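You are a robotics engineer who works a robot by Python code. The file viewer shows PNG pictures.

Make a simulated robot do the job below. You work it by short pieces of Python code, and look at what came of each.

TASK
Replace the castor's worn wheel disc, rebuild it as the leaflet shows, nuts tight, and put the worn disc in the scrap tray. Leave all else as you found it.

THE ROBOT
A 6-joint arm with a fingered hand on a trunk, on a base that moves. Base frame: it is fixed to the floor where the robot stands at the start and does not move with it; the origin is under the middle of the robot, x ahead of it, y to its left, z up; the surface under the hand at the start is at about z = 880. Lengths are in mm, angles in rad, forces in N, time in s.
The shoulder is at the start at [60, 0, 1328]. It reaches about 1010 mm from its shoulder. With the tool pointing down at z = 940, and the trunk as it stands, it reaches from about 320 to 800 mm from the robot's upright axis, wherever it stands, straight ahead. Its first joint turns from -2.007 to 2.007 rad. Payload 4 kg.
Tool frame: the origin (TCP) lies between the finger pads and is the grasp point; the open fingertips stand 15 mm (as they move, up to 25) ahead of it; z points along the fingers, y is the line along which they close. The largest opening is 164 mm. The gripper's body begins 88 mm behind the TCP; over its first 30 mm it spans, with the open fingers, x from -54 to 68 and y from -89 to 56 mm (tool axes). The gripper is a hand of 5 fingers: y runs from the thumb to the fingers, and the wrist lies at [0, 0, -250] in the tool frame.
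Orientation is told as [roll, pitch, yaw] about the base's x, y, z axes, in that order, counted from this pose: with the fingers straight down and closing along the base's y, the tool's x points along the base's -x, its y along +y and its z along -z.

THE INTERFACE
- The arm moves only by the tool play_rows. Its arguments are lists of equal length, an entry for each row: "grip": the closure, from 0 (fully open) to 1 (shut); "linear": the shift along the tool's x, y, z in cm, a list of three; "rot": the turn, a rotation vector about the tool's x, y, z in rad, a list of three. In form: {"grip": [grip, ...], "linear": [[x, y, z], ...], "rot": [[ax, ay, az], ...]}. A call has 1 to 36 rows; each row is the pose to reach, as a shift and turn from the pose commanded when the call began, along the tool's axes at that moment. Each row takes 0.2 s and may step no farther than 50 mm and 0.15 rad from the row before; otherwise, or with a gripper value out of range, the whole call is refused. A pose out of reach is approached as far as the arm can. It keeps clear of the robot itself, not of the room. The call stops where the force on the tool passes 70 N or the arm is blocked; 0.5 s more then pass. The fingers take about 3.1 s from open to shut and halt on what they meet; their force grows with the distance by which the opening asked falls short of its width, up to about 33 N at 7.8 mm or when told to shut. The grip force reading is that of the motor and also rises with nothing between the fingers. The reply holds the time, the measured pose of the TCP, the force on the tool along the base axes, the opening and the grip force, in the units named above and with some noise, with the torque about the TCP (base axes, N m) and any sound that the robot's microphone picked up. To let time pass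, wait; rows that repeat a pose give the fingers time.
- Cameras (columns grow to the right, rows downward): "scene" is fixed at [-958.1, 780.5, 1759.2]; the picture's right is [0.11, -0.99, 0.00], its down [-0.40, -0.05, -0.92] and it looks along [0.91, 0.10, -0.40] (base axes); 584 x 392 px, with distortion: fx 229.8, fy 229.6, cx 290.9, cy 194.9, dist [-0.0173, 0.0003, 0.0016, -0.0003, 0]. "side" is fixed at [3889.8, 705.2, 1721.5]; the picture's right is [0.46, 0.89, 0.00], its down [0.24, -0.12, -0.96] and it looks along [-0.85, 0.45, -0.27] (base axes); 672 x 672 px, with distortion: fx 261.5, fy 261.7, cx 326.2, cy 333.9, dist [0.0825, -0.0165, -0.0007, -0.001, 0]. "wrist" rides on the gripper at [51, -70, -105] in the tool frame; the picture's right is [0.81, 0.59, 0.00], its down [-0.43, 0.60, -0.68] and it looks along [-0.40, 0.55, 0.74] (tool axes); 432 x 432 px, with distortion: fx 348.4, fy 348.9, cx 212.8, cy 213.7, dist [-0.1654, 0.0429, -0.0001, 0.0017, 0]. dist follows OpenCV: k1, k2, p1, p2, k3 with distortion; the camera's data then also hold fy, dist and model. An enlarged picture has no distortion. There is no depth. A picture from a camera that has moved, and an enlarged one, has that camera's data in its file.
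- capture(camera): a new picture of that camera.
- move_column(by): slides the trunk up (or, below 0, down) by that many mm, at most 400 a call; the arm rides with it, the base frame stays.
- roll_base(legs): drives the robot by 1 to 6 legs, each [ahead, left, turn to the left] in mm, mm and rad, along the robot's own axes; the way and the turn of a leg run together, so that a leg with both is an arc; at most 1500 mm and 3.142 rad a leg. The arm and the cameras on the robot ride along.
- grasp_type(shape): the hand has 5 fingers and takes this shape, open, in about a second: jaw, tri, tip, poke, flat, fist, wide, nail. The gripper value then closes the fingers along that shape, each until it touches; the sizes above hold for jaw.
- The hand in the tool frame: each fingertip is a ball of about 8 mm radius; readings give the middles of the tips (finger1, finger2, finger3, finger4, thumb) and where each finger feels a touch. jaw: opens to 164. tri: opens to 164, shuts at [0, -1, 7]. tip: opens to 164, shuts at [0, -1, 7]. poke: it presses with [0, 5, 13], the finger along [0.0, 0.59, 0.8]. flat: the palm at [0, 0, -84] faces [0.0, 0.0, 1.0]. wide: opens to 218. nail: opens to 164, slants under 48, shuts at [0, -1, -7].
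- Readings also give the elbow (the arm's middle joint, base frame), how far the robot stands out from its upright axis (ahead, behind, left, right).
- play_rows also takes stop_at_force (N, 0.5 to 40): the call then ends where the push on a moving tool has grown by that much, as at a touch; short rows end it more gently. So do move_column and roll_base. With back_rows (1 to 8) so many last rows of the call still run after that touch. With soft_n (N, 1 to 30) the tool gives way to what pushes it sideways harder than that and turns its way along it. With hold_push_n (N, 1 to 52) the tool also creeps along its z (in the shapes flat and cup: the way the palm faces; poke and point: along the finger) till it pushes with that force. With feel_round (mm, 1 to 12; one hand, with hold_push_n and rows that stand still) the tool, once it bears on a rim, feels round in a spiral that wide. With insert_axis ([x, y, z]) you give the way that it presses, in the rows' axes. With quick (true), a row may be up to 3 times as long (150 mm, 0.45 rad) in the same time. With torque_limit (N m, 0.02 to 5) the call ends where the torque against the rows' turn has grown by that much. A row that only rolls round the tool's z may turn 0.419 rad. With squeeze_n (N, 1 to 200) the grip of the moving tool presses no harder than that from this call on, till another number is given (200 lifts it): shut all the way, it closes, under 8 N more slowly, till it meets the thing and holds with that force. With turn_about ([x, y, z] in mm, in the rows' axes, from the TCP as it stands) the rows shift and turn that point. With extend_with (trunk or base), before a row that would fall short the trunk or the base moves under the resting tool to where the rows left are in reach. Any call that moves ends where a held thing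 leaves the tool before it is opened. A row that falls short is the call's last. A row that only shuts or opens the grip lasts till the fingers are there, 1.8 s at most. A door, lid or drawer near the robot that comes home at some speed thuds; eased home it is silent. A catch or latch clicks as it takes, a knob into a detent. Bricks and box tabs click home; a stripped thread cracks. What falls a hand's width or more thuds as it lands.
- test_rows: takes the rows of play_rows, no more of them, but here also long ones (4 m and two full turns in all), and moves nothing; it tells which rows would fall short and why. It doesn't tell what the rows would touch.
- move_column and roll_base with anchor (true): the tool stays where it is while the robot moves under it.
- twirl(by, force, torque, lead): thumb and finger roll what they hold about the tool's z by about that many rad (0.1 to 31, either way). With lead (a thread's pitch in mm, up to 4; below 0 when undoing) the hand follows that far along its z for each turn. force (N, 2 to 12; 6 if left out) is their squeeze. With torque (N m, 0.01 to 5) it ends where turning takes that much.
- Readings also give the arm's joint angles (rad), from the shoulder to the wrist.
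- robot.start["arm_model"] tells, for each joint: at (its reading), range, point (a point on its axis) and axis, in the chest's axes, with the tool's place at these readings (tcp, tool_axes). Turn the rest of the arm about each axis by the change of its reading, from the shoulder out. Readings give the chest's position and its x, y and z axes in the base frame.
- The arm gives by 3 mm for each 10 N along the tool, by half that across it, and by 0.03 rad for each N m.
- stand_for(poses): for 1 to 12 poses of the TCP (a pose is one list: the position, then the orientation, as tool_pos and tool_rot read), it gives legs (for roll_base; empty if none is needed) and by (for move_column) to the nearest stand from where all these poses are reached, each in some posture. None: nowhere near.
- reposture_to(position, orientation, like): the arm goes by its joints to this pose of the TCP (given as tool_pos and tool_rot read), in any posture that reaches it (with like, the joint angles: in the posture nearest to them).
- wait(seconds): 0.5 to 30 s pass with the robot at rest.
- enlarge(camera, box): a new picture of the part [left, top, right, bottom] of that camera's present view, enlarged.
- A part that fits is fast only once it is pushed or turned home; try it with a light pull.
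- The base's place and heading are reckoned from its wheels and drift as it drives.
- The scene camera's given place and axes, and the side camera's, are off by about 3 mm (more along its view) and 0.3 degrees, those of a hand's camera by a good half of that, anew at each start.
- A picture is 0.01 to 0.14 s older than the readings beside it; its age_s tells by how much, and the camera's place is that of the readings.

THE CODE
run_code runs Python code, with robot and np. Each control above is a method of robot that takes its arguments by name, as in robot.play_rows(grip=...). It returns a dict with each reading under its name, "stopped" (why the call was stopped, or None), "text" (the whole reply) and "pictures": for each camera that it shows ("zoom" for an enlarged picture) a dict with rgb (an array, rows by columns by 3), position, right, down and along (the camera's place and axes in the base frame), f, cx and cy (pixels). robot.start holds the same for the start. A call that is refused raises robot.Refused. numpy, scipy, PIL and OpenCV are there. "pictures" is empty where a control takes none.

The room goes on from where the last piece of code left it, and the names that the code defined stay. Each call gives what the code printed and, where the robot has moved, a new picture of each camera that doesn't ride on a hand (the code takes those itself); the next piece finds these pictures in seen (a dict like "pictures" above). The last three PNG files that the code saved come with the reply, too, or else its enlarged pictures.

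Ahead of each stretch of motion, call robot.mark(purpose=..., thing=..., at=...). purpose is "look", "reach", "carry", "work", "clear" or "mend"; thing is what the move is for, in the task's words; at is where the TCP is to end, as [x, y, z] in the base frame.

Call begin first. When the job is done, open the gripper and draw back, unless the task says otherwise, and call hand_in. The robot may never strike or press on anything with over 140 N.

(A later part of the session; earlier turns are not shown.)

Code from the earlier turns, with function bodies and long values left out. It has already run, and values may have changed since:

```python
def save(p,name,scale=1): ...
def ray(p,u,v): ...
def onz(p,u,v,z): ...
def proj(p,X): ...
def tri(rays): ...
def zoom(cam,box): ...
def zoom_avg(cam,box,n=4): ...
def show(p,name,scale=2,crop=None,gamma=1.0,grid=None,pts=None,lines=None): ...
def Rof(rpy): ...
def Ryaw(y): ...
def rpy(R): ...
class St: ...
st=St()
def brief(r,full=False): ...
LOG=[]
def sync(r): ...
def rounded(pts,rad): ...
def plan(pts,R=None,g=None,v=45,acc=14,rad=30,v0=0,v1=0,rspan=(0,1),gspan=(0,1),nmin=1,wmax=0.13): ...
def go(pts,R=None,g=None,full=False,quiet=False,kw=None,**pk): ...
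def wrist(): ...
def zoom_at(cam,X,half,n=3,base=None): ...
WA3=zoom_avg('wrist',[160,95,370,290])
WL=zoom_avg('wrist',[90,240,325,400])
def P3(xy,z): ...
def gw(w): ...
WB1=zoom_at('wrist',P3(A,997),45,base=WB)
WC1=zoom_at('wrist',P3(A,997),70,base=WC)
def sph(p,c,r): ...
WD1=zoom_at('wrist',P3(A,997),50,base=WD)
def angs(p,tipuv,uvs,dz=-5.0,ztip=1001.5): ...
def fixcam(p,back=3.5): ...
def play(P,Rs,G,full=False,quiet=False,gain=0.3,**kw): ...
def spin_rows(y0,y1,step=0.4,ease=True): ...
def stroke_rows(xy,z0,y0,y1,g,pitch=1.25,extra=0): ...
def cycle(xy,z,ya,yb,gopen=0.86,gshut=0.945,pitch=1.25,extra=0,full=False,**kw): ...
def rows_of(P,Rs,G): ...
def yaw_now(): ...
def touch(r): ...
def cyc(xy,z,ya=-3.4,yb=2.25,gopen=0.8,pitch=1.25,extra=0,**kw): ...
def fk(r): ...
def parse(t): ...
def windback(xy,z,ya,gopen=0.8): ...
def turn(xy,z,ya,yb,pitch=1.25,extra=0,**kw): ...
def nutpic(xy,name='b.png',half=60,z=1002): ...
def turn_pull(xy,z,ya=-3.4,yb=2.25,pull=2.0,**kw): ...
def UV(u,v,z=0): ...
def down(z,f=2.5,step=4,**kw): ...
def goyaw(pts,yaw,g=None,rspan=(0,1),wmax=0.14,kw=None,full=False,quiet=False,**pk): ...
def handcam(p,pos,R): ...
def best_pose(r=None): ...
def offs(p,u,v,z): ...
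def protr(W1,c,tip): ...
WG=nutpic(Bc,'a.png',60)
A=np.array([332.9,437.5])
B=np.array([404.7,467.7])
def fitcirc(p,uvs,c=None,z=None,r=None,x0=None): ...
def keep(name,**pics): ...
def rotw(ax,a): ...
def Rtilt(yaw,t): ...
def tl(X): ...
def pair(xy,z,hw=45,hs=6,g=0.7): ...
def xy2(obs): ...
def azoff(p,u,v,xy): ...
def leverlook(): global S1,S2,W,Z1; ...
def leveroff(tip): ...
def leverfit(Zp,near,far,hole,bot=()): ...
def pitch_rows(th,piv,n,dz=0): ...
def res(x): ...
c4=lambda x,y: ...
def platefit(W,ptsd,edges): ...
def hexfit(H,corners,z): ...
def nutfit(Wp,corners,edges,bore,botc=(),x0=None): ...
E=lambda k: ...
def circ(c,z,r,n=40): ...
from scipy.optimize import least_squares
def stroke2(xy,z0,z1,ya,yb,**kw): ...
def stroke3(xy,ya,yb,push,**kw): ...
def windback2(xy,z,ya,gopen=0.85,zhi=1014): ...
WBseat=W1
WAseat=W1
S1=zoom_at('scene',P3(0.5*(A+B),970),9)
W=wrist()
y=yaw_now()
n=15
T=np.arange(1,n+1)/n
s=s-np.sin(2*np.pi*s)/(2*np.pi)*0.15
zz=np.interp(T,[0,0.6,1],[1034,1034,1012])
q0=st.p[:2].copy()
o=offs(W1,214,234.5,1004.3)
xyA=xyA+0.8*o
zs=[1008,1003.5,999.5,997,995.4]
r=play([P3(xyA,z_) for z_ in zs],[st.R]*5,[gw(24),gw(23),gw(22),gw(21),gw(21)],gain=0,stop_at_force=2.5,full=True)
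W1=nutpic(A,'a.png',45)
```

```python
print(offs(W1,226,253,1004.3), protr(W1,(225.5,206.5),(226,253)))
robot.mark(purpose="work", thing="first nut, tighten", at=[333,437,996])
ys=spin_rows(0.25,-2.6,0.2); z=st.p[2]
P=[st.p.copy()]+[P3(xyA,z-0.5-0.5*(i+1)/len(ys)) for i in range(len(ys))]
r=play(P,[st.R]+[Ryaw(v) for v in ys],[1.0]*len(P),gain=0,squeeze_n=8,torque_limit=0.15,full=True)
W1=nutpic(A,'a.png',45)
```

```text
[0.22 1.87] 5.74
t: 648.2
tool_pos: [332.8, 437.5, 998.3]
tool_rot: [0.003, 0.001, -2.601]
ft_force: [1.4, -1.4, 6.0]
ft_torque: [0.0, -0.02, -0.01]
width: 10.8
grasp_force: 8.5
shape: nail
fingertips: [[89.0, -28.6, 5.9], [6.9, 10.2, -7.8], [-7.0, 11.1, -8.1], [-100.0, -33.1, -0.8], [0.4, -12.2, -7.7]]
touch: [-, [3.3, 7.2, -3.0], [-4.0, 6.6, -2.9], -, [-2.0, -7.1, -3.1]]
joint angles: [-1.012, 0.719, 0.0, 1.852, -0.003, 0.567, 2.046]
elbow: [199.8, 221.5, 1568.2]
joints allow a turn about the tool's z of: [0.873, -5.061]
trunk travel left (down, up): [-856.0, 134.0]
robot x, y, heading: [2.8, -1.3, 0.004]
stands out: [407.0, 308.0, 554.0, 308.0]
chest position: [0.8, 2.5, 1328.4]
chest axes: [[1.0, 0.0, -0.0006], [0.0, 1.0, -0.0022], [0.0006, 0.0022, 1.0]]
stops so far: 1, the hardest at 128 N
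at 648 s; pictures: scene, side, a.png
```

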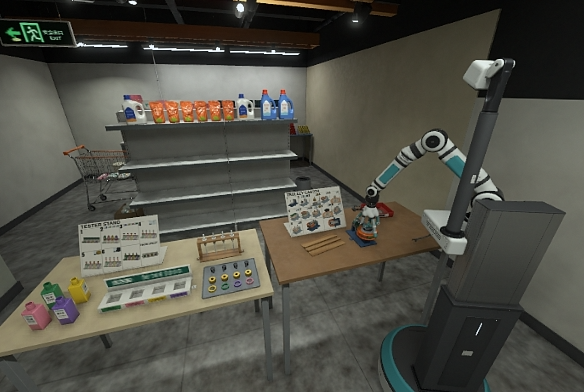

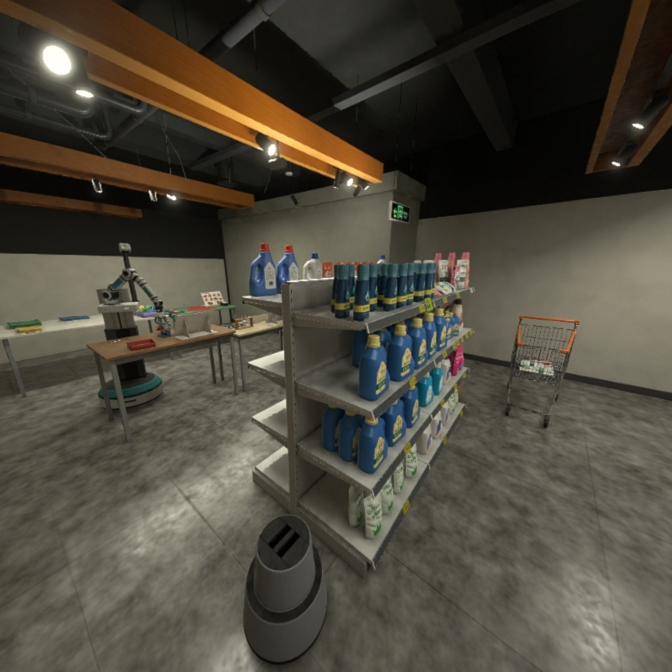

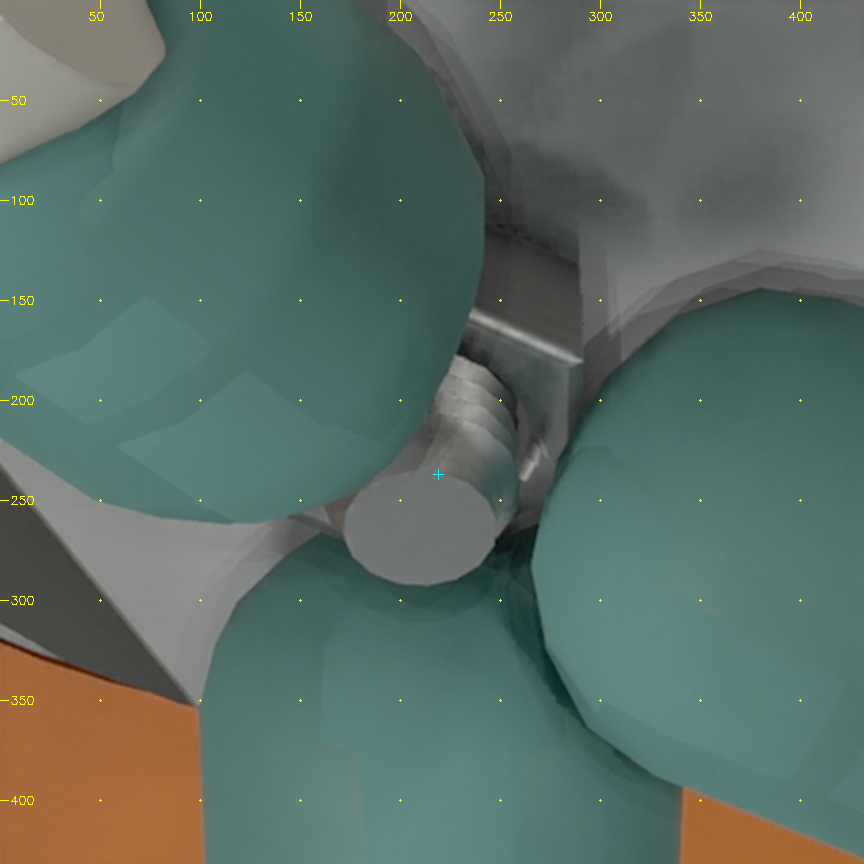

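```python
ys=spin_rows(-2.6,0.25,0.38); q=st.p.copy()
P=[q,P3(xyA,996)]+[P3(xyA,996)]*len(ys)
r=play(P,[st.R]*2+[Ryaw(v) for v in ys],[gw(22)]*len(P),gain=0)
W1=nutpic(A,'a.png',45)
```

```text
t 652.6 pos [331.5, 437.6, 995.5] rot [0.003, -0.003, 0.253] F [-0.2, -0.6, 0.5] T [0.0, 0.01, -0.02] w 21.0 gf 0.0 stop None
at 653 s; pictures: scene, side, a.png
```

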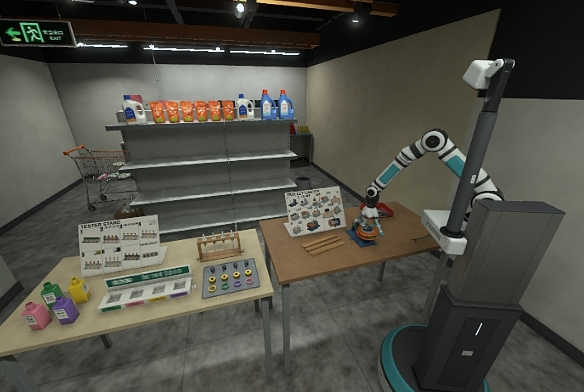

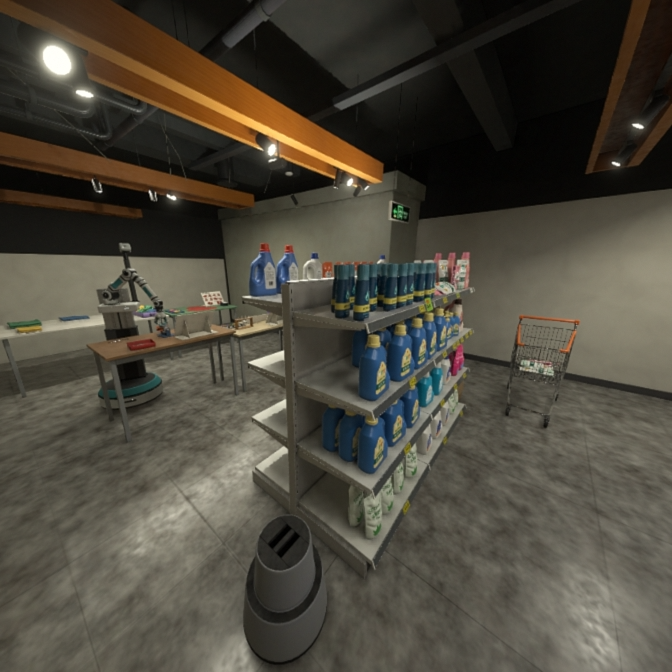

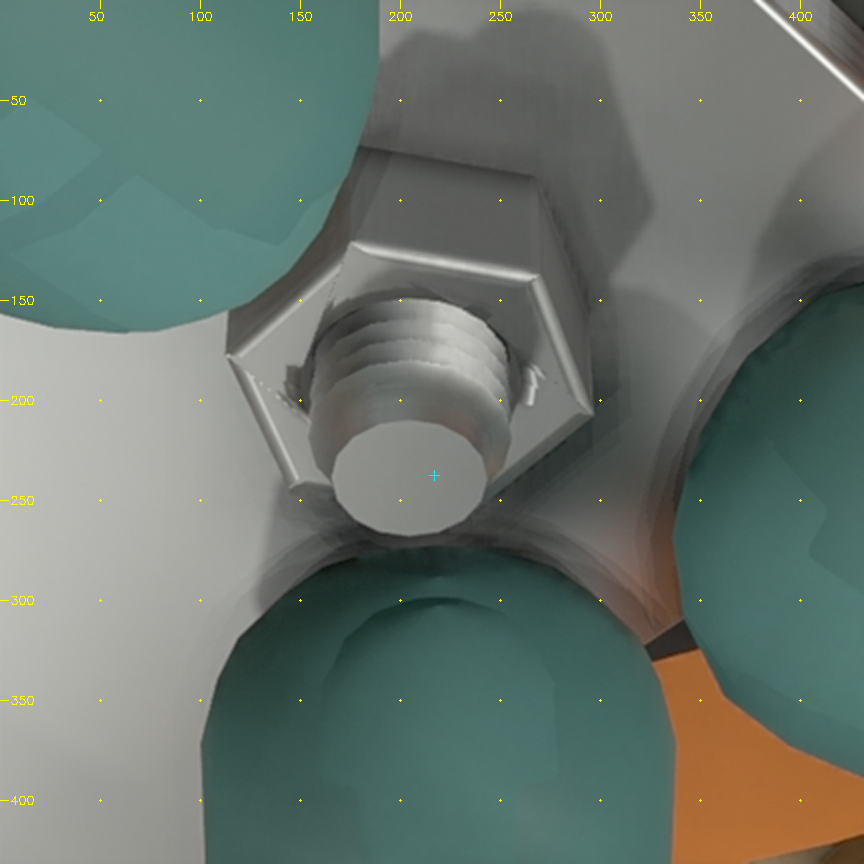

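```python
o=offs(W1,204.5,239,1004.3); print(o, protr(W1,(205.7,191.5),(204.5,239)))
print(hexfit(fixcam(W1),[(176,121),(268,137),(297,207),(145,245),(113,177)],998.4))
WA_1=W1
xyA=xyA+np.clip(0.5*o,-1,1)
ys=spin_rows(0.25,-1.2,0.1); z=st.p[2]
P=[st.p.copy()]+[P3(xyA,z-2.0*min(1,(i+1)/3)) for i in range(len(ys))]
r=play(P,[st.R]+[Ryaw(v) for v in ys],[1.0]*len(P),gain=0,squeeze_n=12,torque_limit=0.10,full=True)
W1=nutpic(A,'a.png',45)
```

```text
[1.54 0.56] 5.85
(array([333.89129748, 437.44775053]), np.float64(0.465967689037593), np.float64(7.778406458471273), np.float64(0.13665659604078134))
t: 658.9
tool_pos: [332.0, 437.4, 995.5]
tool_rot: [0.002, 0.0, -1.195]
ft_force: [0.3, -2.5, 5.8]
ft_torque: [-0.01, 0.0, 0.03]
width: 10.2
grasp_force: 12.0
shape: nail
fingertips: [[99.4, -32.5, 0.5], [7.1, 10.4, -7.0], [-7.8, 10.2, -9.1], [-88.0, -28.9, 5.1], [0.0, -11.5, -7.6]]
touch: [-, [5.4, 4.8, -3.2], [-5.0, 5.4, -4.0], -, [0.2, -6.3, -1.3]]
joint angles: [-1.014, 0.721, 0.0, 1.852, -0.002, 0.567, 0.641]
elbow: [200.2, 221.0, 1567.6]
joints allow a turn about the tool's z of: [2.269, -3.665]
trunk travel left (down, up): [-856.0, 134.0]
robot x, y, heading: [2.8, -1.3, 0.004]
stands out: [401.0, 308.0, 532.0, 308.0]
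chest position: [0.7, 2.2, 1328.5]
chest axes: [[1.0, -0.0001, -0.0006], [0.0001, 1.0, -0.002], [0.0006, 0.002, 1.0]]
stops so far: 1, the hardest at 128 N
at 659 s; pictures: scene, side, a.png
```

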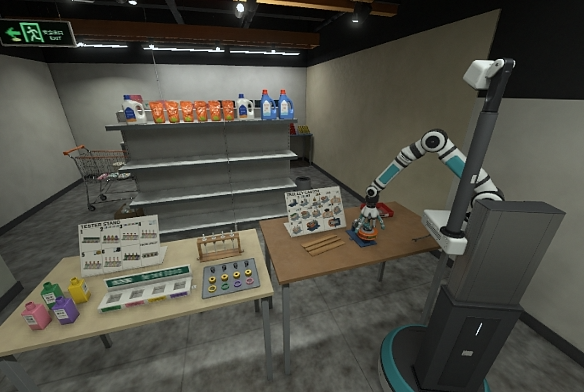

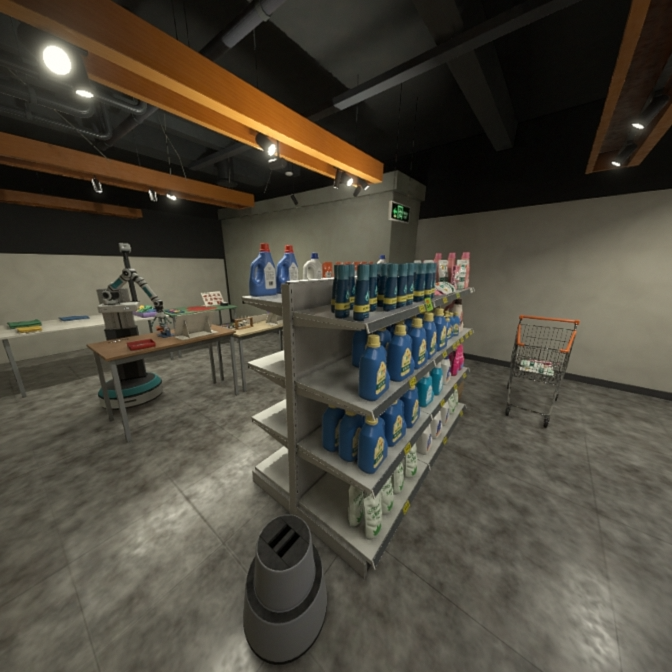

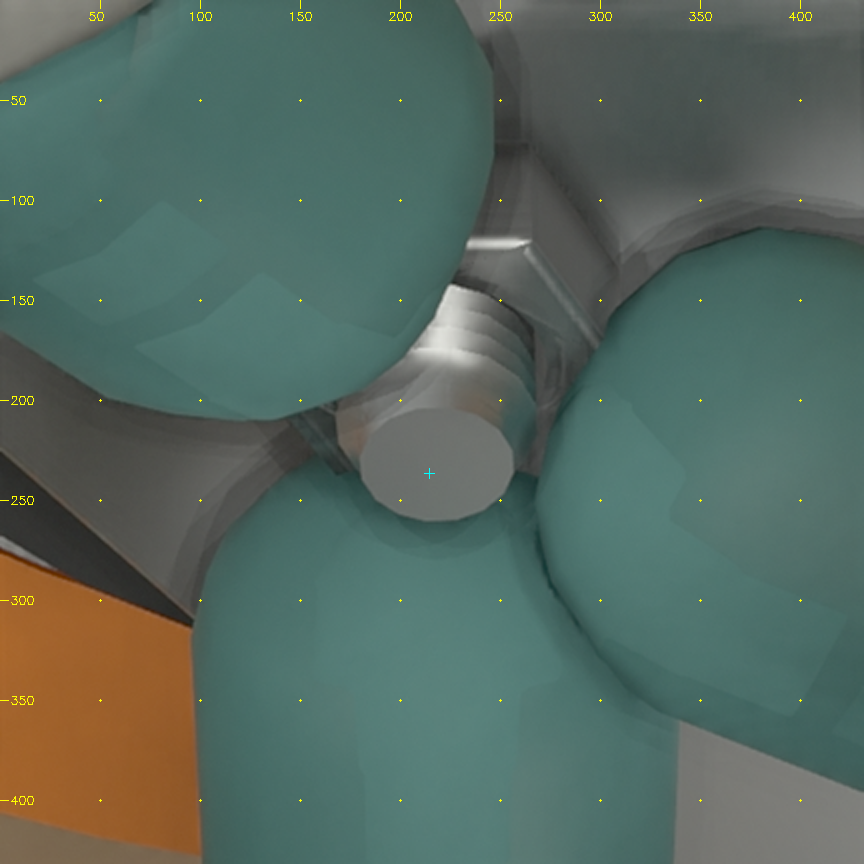

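```python
def ang(W1,tip,cor,dz=6.0):
    F=fixcam(W1); c=onz(F,*tip,1004.3); out=[]
    for k in cor:
        q=onz(F,*k,1004.3-dz); d=(q-c)[:2]; out.append((round(float(np.degrees(np.arctan2(d[1],d[0]))%60),1),round(float(np.linalg.norm(d)),2)))
    return out
print(ang(WA_1,(204.5,239),[(176,121),(268,137),(297,207),(145,245),(113,177)]))
print(ang(W1,(218.5,232),[(264,120)]))
WA_2=W1
ys=[-1.3,-1.4,-1.5,-1.6]
r=play([st.p.copy()]*4,[Ryaw(v) for v in ys],[1.0]*4,gain=0,torque_limit=0.12,full=True)
W1=nutpic(A,'a.png',45)
```

```text
[(26.0, 7.6), (26.5, 7.58), (25.2, 7.84), (28.3, 8.01), (27.9, 7.7)]
[(16.7, 7.58)]
t: 660.1
tool_pos: [331.4, 439.0, 997.1]
tool_rot: [0.002, -0.003, -1.595]
ft_force: [-0.6, -0.1, 3.1]
ft_torque: [-0.03, 0.06, 0.07]
width: 10.2
grasp_force: 11.9
shape: nail
fingertips: [[99.4, -32.5, 0.5], [7.2, 10.3, -8.7], [-7.5, 10.9, -7.7], [-88.0, -28.9, 5.1], [-0.4, -13.0, -6.9]]
touch: [-, [0.5, 6.5, -2.7], [-6.2, 6.2, -2.4], -, [-2.9, -7.2, -1.5]]
joint angles: [-1.014, 0.723, 0.0, 1.848, -0.005, 0.571, 1.042]
elbow: [200.2, 221.0, 1567.6]
joints allow a turn about the tool's z of: [1.92, -4.014]
trunk travel left (down, up): [-856.0, 134.0]
robot x, y, heading: [2.8, -1.2, 0.004]
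stands out: [394.0, 308.0, 552.0, 308.0]
chest position: [0.6, 2.9, 1328.4]
chest axes: [[1.0, 0.0001, -0.0005], [-0.0001, 1.0, -0.0025], [0.0005, 0.0025, 1.0]]
stops so far: 1, the hardest at 128 N
at 660 s; pictures: scene, side, a.png
```

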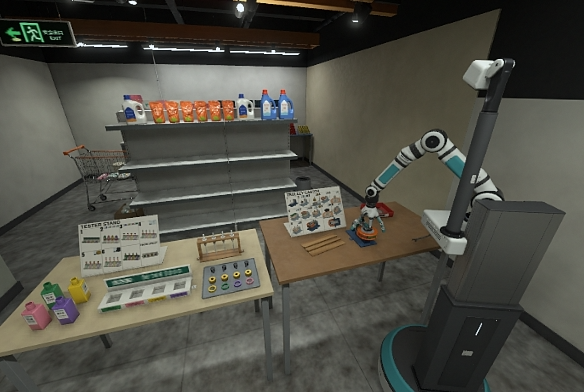

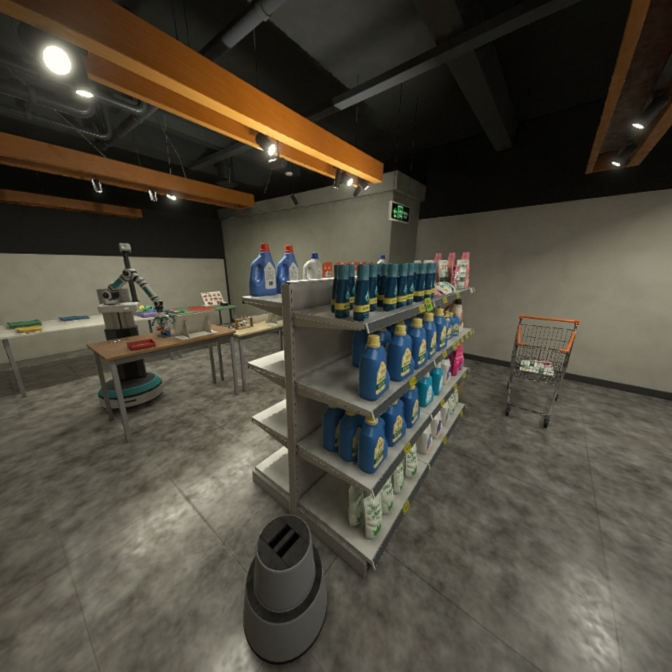

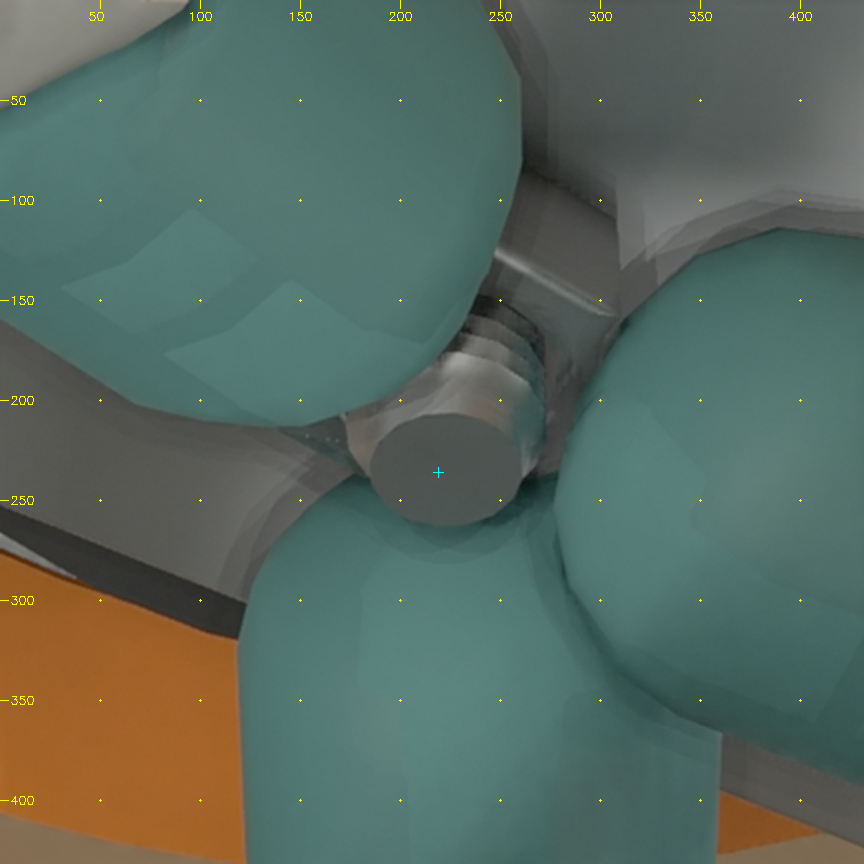

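```python
print(ang(W1,(223,234.5),[(309,157)]))
WA_3=W1
# original seated pictures of the front nut, for comparing
for k in ['WB1','WC1','WC2','WD1','WD2','WD3','WE1']:
    v=globals()[k]; print(k,proj(fixcam(v),[P3(A,1004.3)]).round(0))
show(fixcam(WB1),'a.png',2,gamma=0.6,grid=50); show(fixcam(WC1),'b.png',2,gamma=0.6,grid=50); show(fixcam(WD1),'c.png',2,gamma=0.6,grid=50)
```

```text
[(16.7, 7.68)]
WB1 [[212. 235.]]
WC1 [[224. 238.]]
WC2 [[192. 249.]]
WD1 [[182. 261.]]
WD2 [[168. 278.]]
WD3 [[-359. -252.]]
WE1 [[219. 242.]]
at 660 s; pictures: a.png, b.png, c.png
```

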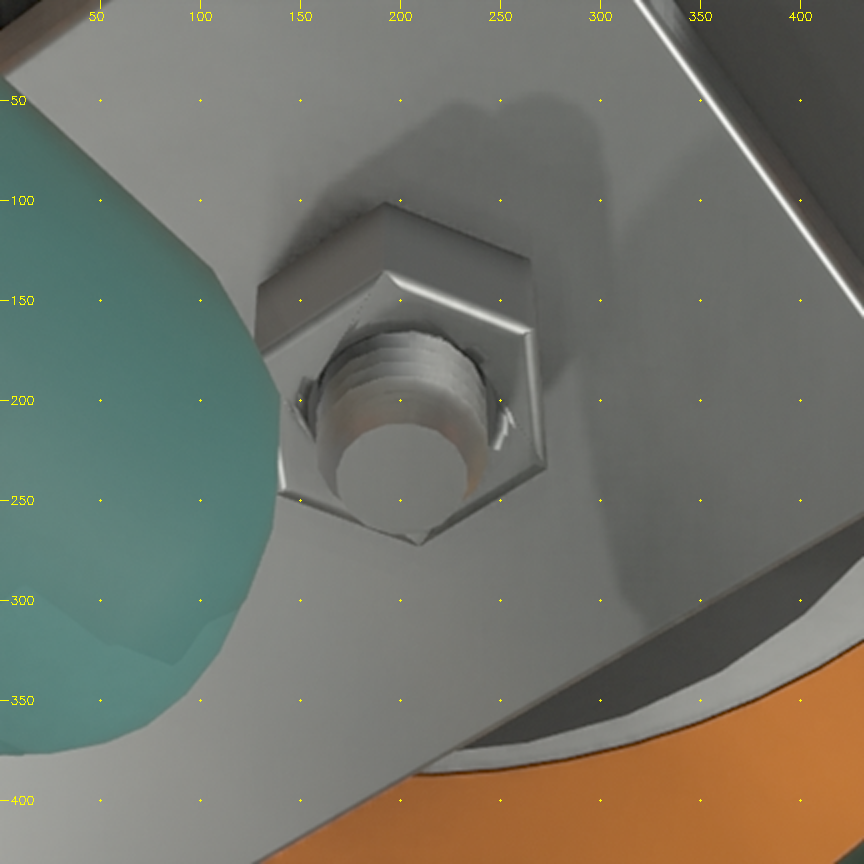

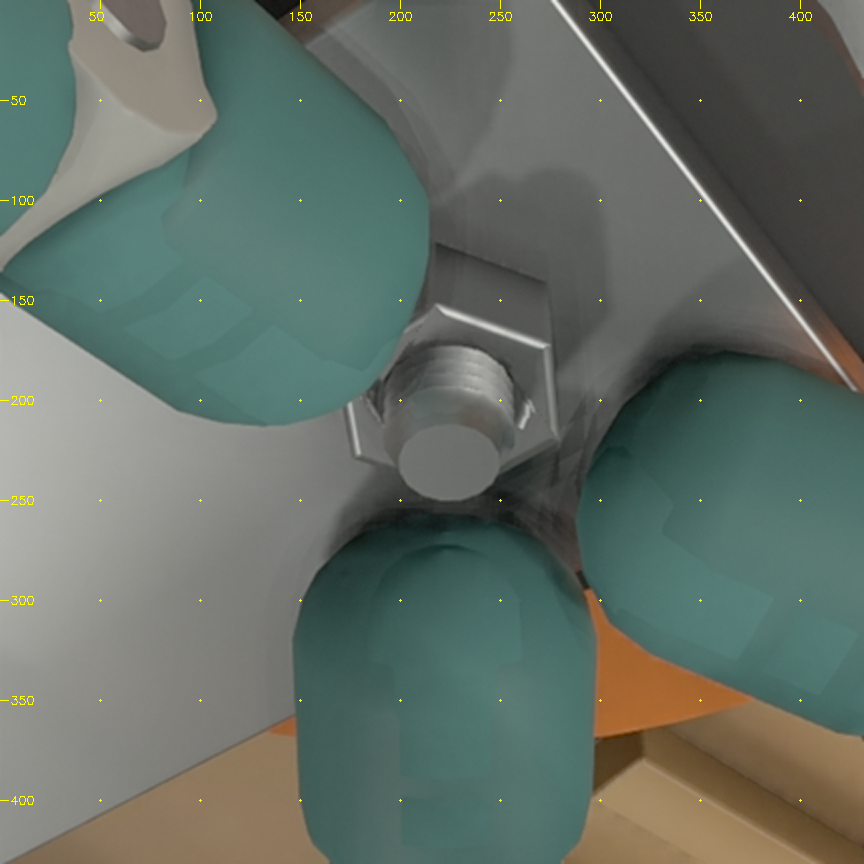

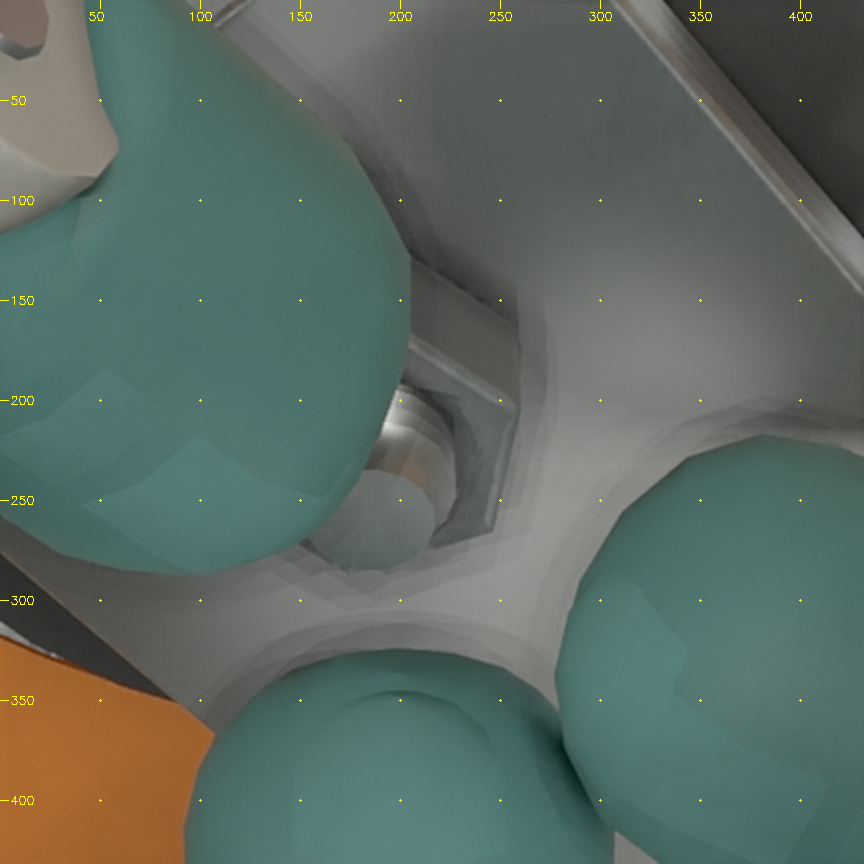

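```python
cs=[(193,135),(265,165),(272,233),(209,272),(140,246)]
print('orig',protr(WB1,(202,204),(201,239)),ang(WB1,(201,239),cs))
def nutdepth(Wp,tip,cs,rc=None):
    F=fixcam(Wp); c=onz(F,*tip,1004.3)
    def res(x):
        out=[]
        for k in cs:
            d=(onz(F,*k,1004.3-x[0])-c)[:2]; a=np.arctan2(d[1],d[0]); kk=np.round((a-x[1])/(np.pi/3)); r_=rc or x[2]
            out+=list(d-r_*np.array([np.cos(x[1]+kk*np.pi/3),np.sin(x[1]+kk*np.pi/3)]))
        return out+[0.001*(x[2]-7.6)]
    best=min((least_squares(res,[6,a,7.6]) for a in np.arange(0,1.05,0.25)),key=lambda s:s.cost)
    return round(best.x[0],2),round(np.degrees(best.x[1])%60,1),round(best.x[2],2),round(np.abs(best.fun).max(),2)
print('orig',nutdepth(WB1,(201,239),cs))
print('orig2',nutdepth(WC1,(224.5,230.5),[(220,152),(274,172),(279,220),(177,229)]))
print('A seat',nutdepth(WAseat,(213,222),[(226,124),(270,234),(200,256),(142,216),(152,150)]))
print('A1',nutdepth(WA_1,(204.5,239),[(176,121),(268,137),(297,207),(145,245),(113,177)]))
print('A2',nutdepth(WA_2,(218.5,232),[(264,120)],7.65),nutdepth(WA_3,(223,234.5),[(309,157)],7.65))
print('B',nutdepth(WBseat,(213.5,241.5),[(203,140),(277,167),(285,233),(223,272),(153,248),(141,184)]))
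show(fixcam(WG),'a.png',2,gamma=0.6,grid=50)
```

```text
orig 6.04 [(22.4, 7.51), (22.2, 7.41), (21.5, 7.63), (22.4, 7.86), (25.2, 7.66)]
orig (np.float64(5.68), np.float64(23.0), np.float64(7.58), np.float64(0.12))
orig2 (np.float64(5.62), np.float64(22.9), np.float64(7.61), np.float64(0.26))
A seat (np.float64(5.44), np.float64(30.9), np.float64(7.59), np.float64(0.06))
A1 (np.float64(5.76), np.float64(26.7), np.float64(7.77), np.float64(0.16))
A2 (np.float64(5.9), np.float64(17.0), np.float64(7.6), np.float64(0.0)) (np.float64(6.12), np.float64(16.0), np.float64(7.6), np.float64(0.0))
B (np.float64(5.71), np.float64(33.4), np.float64(7.62), np.float64(0.12))
at 660 s; pictures: a.png
```

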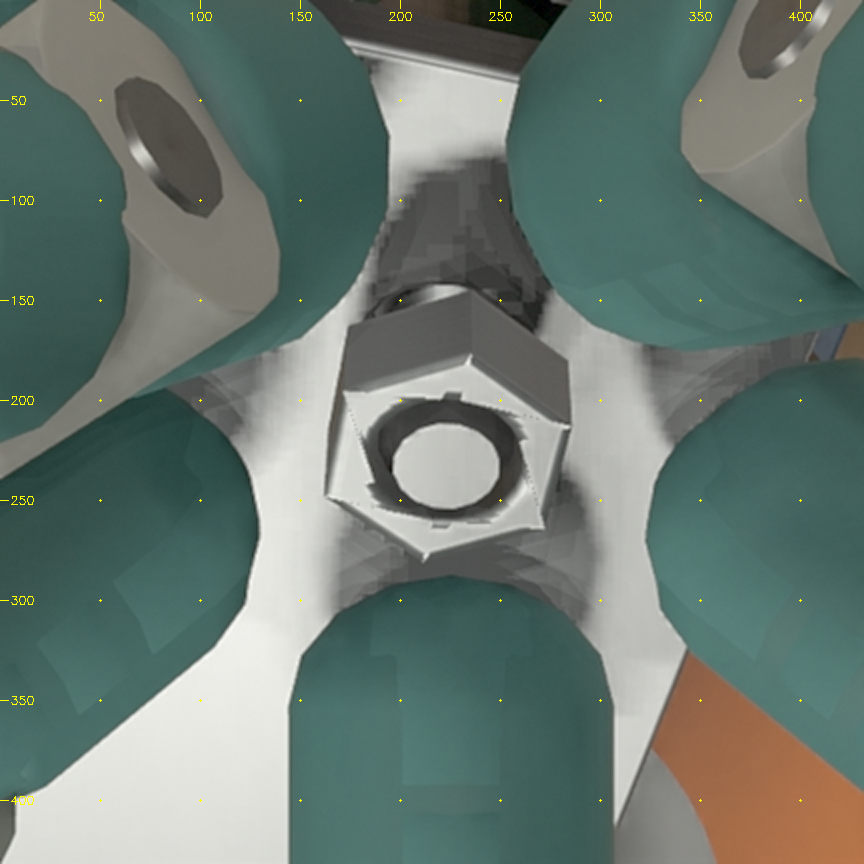

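```python
ys=list(np.arange(-1.63,-2.2,-0.06)); z=st.p[2]
P=[P3(xyA,z-1.0),P3(xyA,z-2.0),P3(xyA,z-2.5)]+[P3(xyA,z-2.5)]*len(ys)
r=play(P,[st.R]*3+[Ryaw(v) for v in ys],[1.0]*len(P),gain=0,squeeze_n=22,torque_limit=0.10,full=True)
W1=nutpic(A,'a.png',45)
```

```text
t: 663.7
tool_pos: [333.7, 439.6, 998.5]
tool_rot: [0.011, 0.001, -2.064]
ft_force: [1.4, 0.7, 1.6]
ft_torque: [0.0, -0.02, 0.09]
width: 8.7
grasp_force: 21.5
shape: nail
fingertips: [[99.4, -32.5, 0.5], [6.6, 8.9, -8.6], [-7.5, 10.9, -7.7], [-88.0, -28.9, 5.1], [0.0, -12.4, -7.6]]
touch: [-, [1.9, 6.3, -1.9], [-4.5, 6.5, -1.7], -, [-1.4, -7.1, -2.6]]
joint angles: [-1.016, 0.719, 0.0, 1.85, -0.017, 0.567, 1.525]
elbow: [197.7, 225.1, 1568.0]
joints allow a turn about the tool's z of: [1.396, -4.538]
trunk travel left (down, up): [-856.0, 134.0]
robot x, y, heading: [2.8, -1.2, 0.004]
stands out: [401.0, 308.0, 554.0, 308.0]
chest position: [1.4, 3.6, 1327.8]
chest axes: [[1.0, 0.0001, -0.0008], [-0.0001, 1.0, -0.0026], [0.0008, 0.0026, 1.0]]
stops so far: 1, the hardest at 128 N
stopped in row 12: the torque grew by the amount asked; the commanded pose is now the measured one
at 664 s; pictures: scene, side, a.png
```

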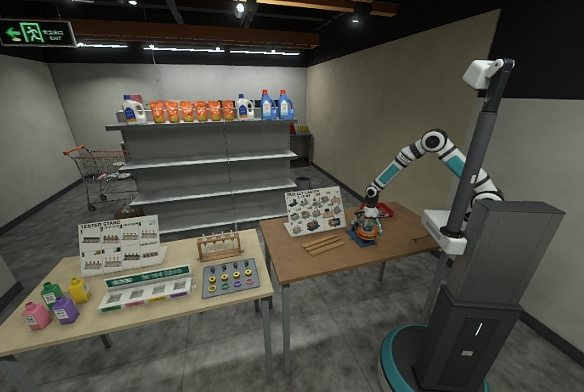

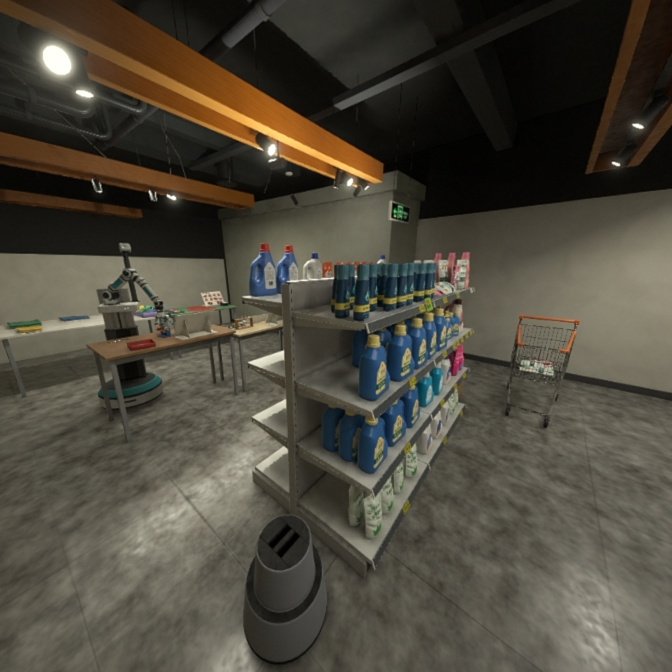

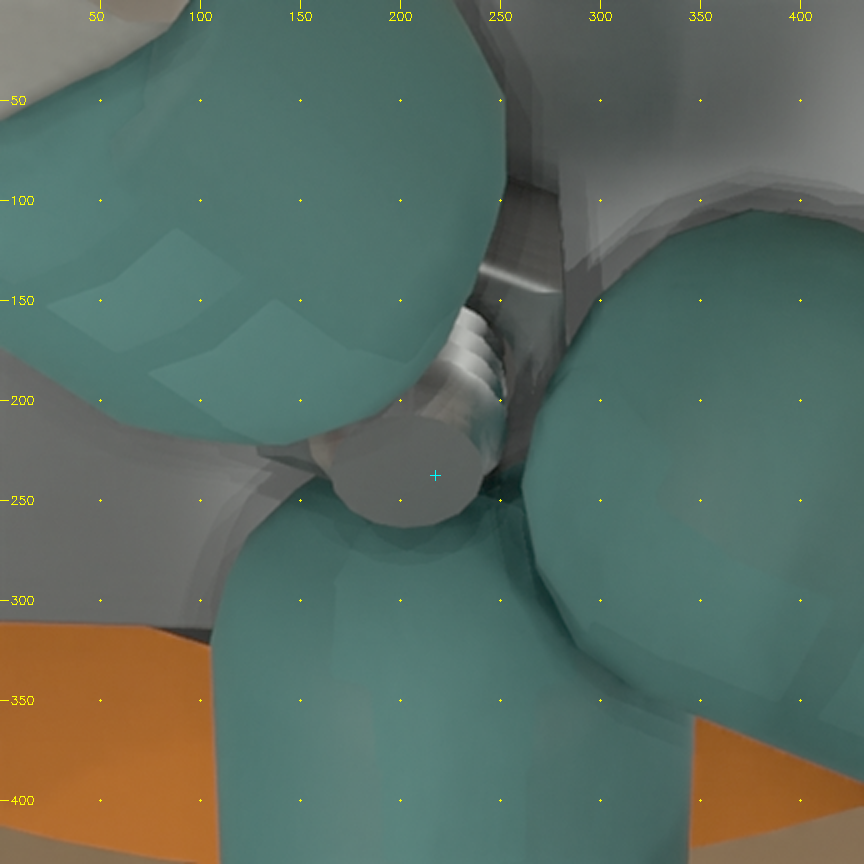

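```python
print(nutdepth(W1,(203.5,235.5),[(280,146)],7.65), ang(W1,(203.5,235.5),[(280,146)]))
WA_4=W1; print(st.p,yaw_now())
# leaflet again, from stored pictures
show(WL,'a.png',2,gamma=0.8); show(WA3,'b.png',2,gamma=0.8)
S=zoom_avg('scene',[280,180,350,240],4); show(S,'c.png',2,gamma=0.8)
```

```text
(np.float64(6.09), np.float64(0.2), np.float64(7.6), np.float64(0.0)) [(0.7, 7.69)]
[334.374 436.384 991.5  ] -2.0635000000000003
at 664 s; pictures: a.png, b.png, c.png
```

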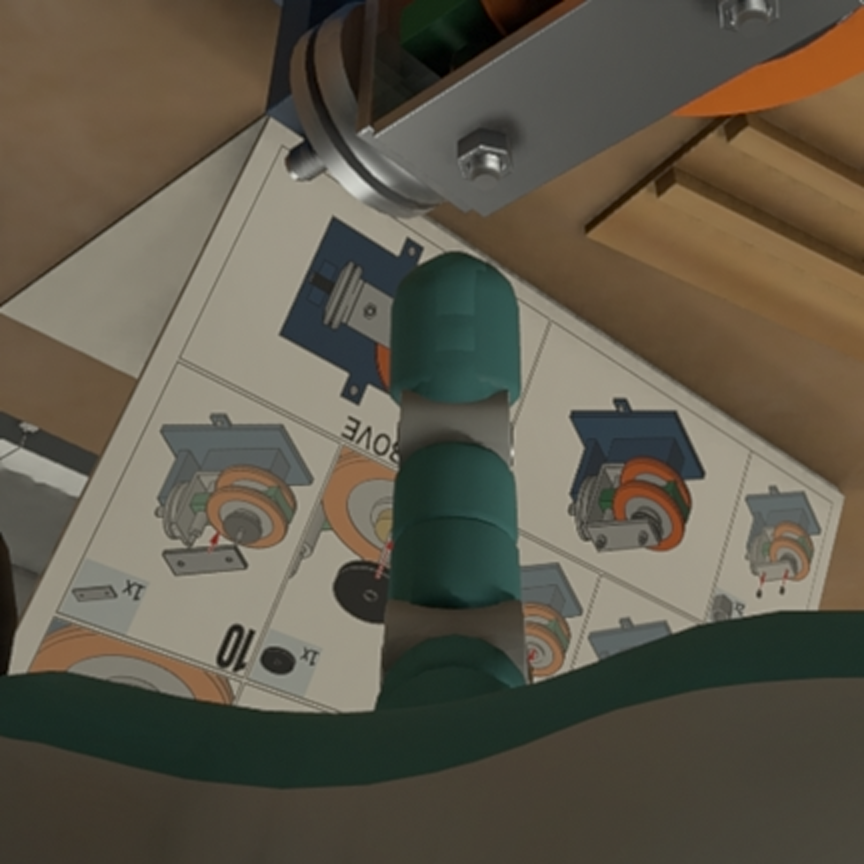

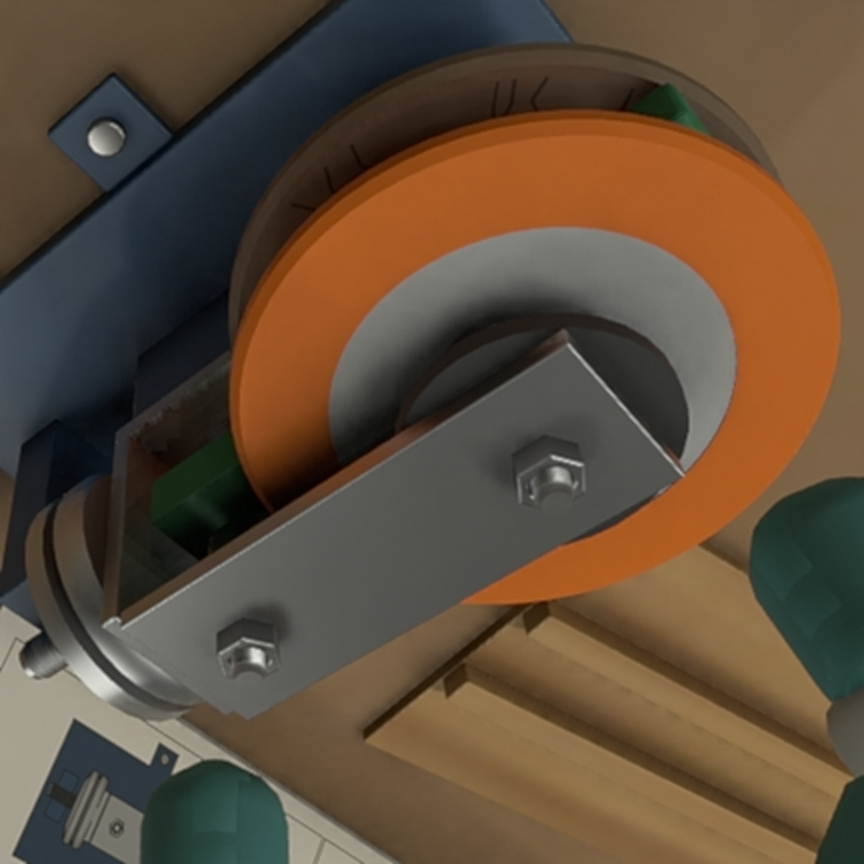

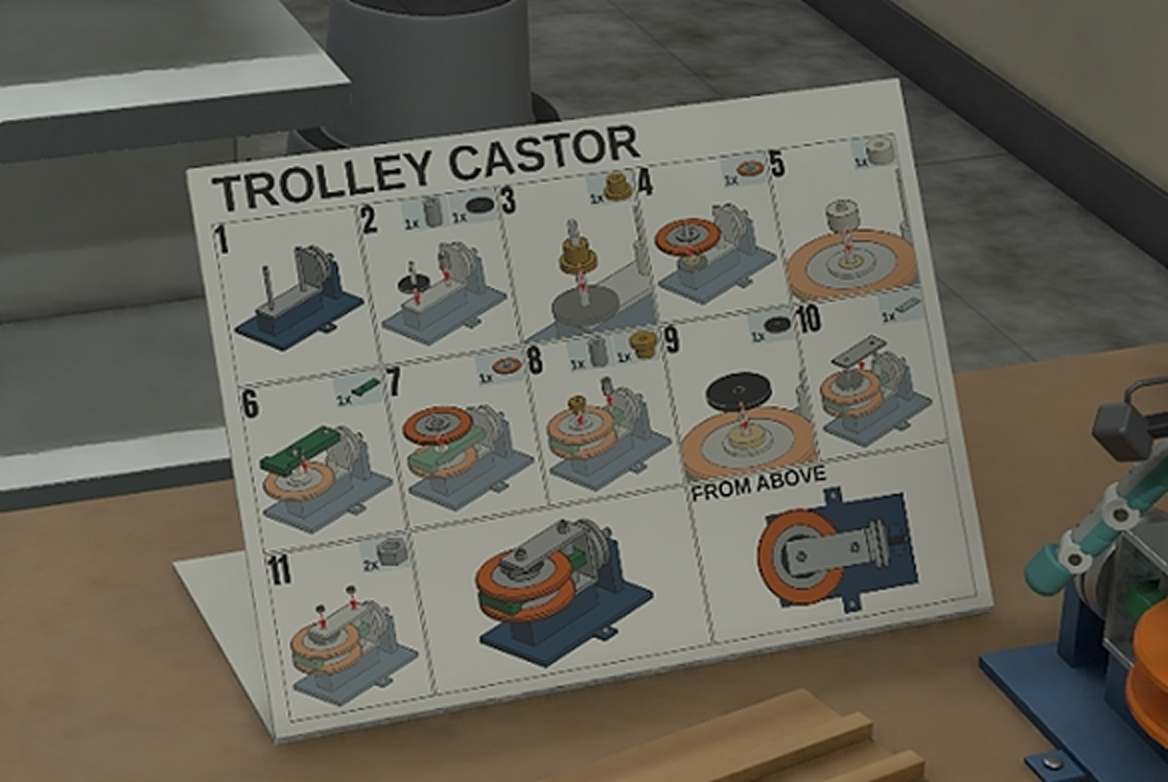

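```python
sync(st.last); print(st.p,yaw_now())
robot.mark(purpose="clear", thing="first nut", at=[333.5,438.5,1022])
q=st.p.copy(); y=yaw_now()
r=play([q,P3(q,1001),P3(q,1008)],[st.R,Ryaw(y),Ryaw(y)],[gw(24)]*3,gain=0)
robot.mark(purpose="reach", thing="second nut", at=[405,468,997])
xyB=np.array([404.7,467.9])
r=goyaw([P3(q,1026),P3(0.5*(q[:2]+xyB),1030),P3(xyB,1026),P3(xyB,1012)],-0.42,g=gw(24),rspan=(0.08,0.95),full=True)
W1=nutpic(B,'a.png',45)
```

```text
[333.7 439.6 998.5] -2.064
t 665.6 pos [332.7, 438.9, 1007.4] rot [-0.002, 0.002, -2.069] F [-0.1, -0.8, 1.3] T [-0.01, 0.01, 0.01] w 24.6 gf 0.1 stop None
t: 669.5
tool_pos: [405.4, 466.2, 1009.2]
tool_rot: [0.002, 0.002, -0.427]
ft_force: [0.0, 0.5, -0.4]
ft_torque: [-0.03, -0.01, 0.03]
width: 24.6
grasp_force: 0.1
shape: nail
fingertips: [[112.0, -36.4, -10.5], [12.5, 16.2, -8.2], [-11.2, 15.9, -7.6], [-110.5, -36.1, -8.6], [0.5, -19.4, -8.2]]
joint angles: [-0.93, 0.813, 0.0, 1.614, 0.003, 0.709, -0.216]
elbow: [225.4, 226.0, 1543.3]
joints allow a turn about the tool's z of: [3.142, -2.793]
trunk travel left (down, up): [-856.0, 134.0]
robot x, y, heading: [2.8, -1.3, 0.004]
stands out: [506.0, 308.0, 541.0, 308.0]
chest position: [1.7, 3.6, 1327.9]
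chest axes: [[1.0, 0.0, -0.001], [0.0, 1.0, -0.0027], [0.001, 0.0027, 1.0]]
stops so far: 1, the hardest at 128 N
at 670 s; pictures: scene, side, a.png
```

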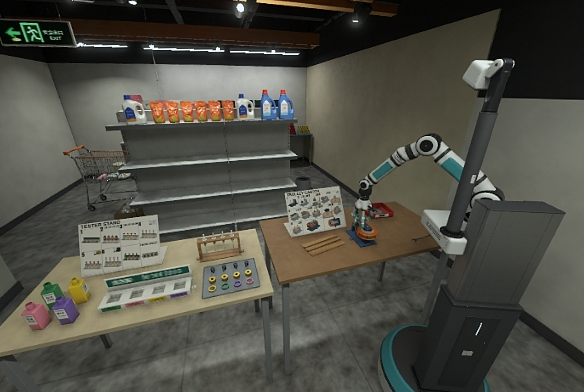

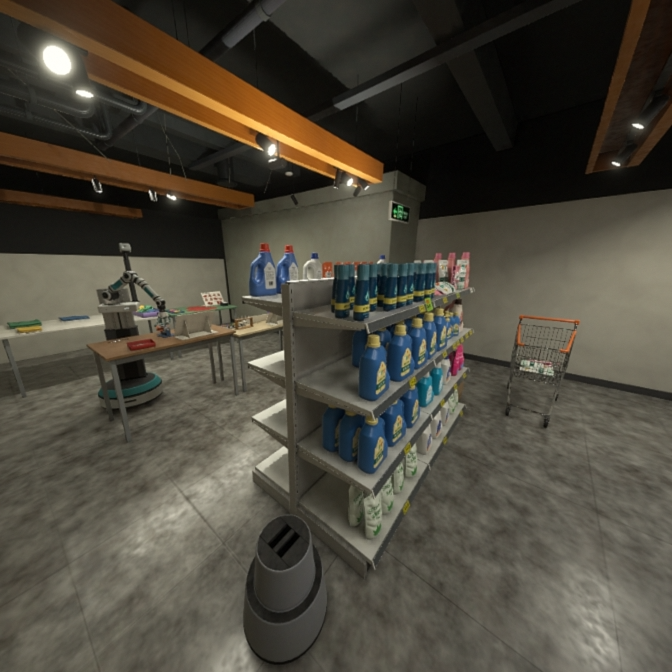

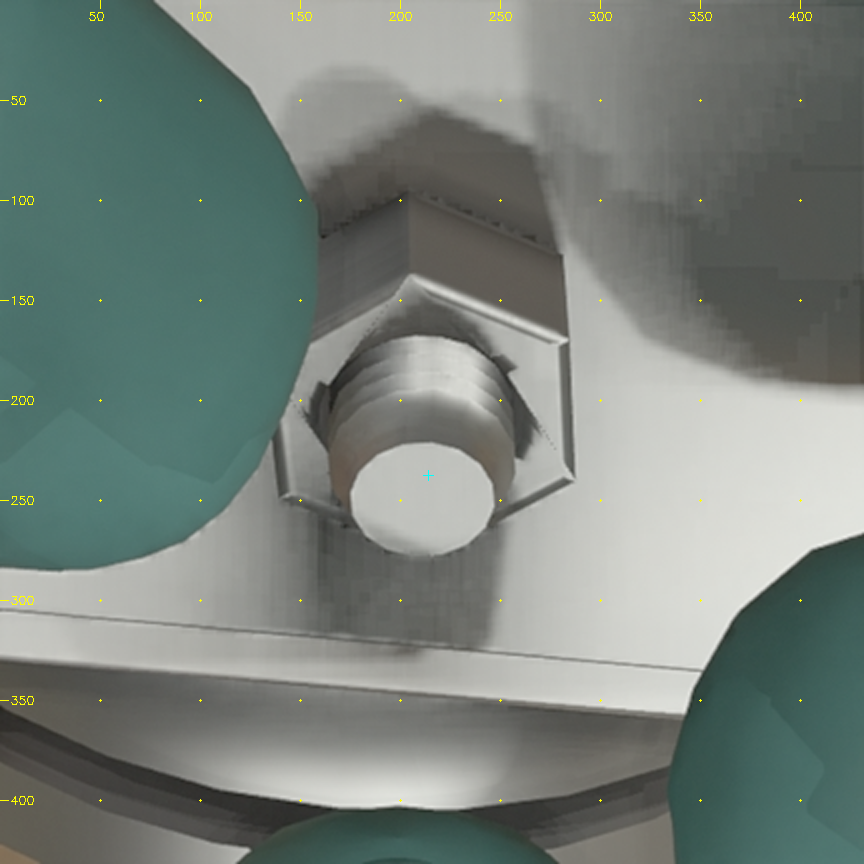

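```python
o=offs(W1,211,249,1004.3); print(o,nutdepth(W1,(211,249),[(206,137),(284,170),(287,240),(140,249)]),st.p,best_pose()[0])
st.p[2]=best_pose()[0][2]
xyB=st.p[:2]+0.8*o; print(xyB)
zs=[1005.5,1001.5,998.5,996.3]
r=play([P3(xyB,z_) for z_ in zs],[st.R]*4,[gw(23),gw(22),gw(21),gw(21)],gain=0,stop_at_force=2.5,full=True)
W1=nutpic(B,'a.png',45)
```

```text
[-0.26  1.38] (np.float64(5.57), np.float64(33.6), np.float64(7.69), np.float64(0.1)) [ 404.91  467.39 1011.16] [ 406.28183059  466.77865314 1009.89474079]
[404.702 468.494]
t: 670.8
tool_pos: [405.1, 468.1, 996.1]
tool_rot: [0.002, 0.002, -0.427]
ft_force: [0.4, -0.4, 0.1]
ft_torque: [-0.01, -0.01, -0.03]
width: 21.3
grasp_force: 0.0
shape: nail
fingertips: [[112.0, -36.4, -10.5], [10.3, 13.3, -8.7], [-10.3, 14.7, -8.3], [-109.3, -35.8, -7.9], [0.4, -18.2, -8.3]]
joint angles: [-0.932, 0.841, 0.0, 1.607, 0.003, 0.689, -0.215]
elbow: [231.7, 231.9, 1534.1]
joints allow a turn about the tool's z of: [3.142, -2.793]
trunk travel left (down, up): [-856.0, 134.0]
robot x, y, heading: [2.8, -1.3, 0.004]
stands out: [504.0, 308.0, 540.0, 308.0]
chest position: [1.7, 3.7, 1327.9]
chest axes: [[1.0, 0.0, -0.0011], [0.0, 1.0, -0.0028], [0.0011, 0.0028, 1.0]]
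stops so far: 1, the hardest at 128 N
at 671 s; pictures: scene, side, a.png
```

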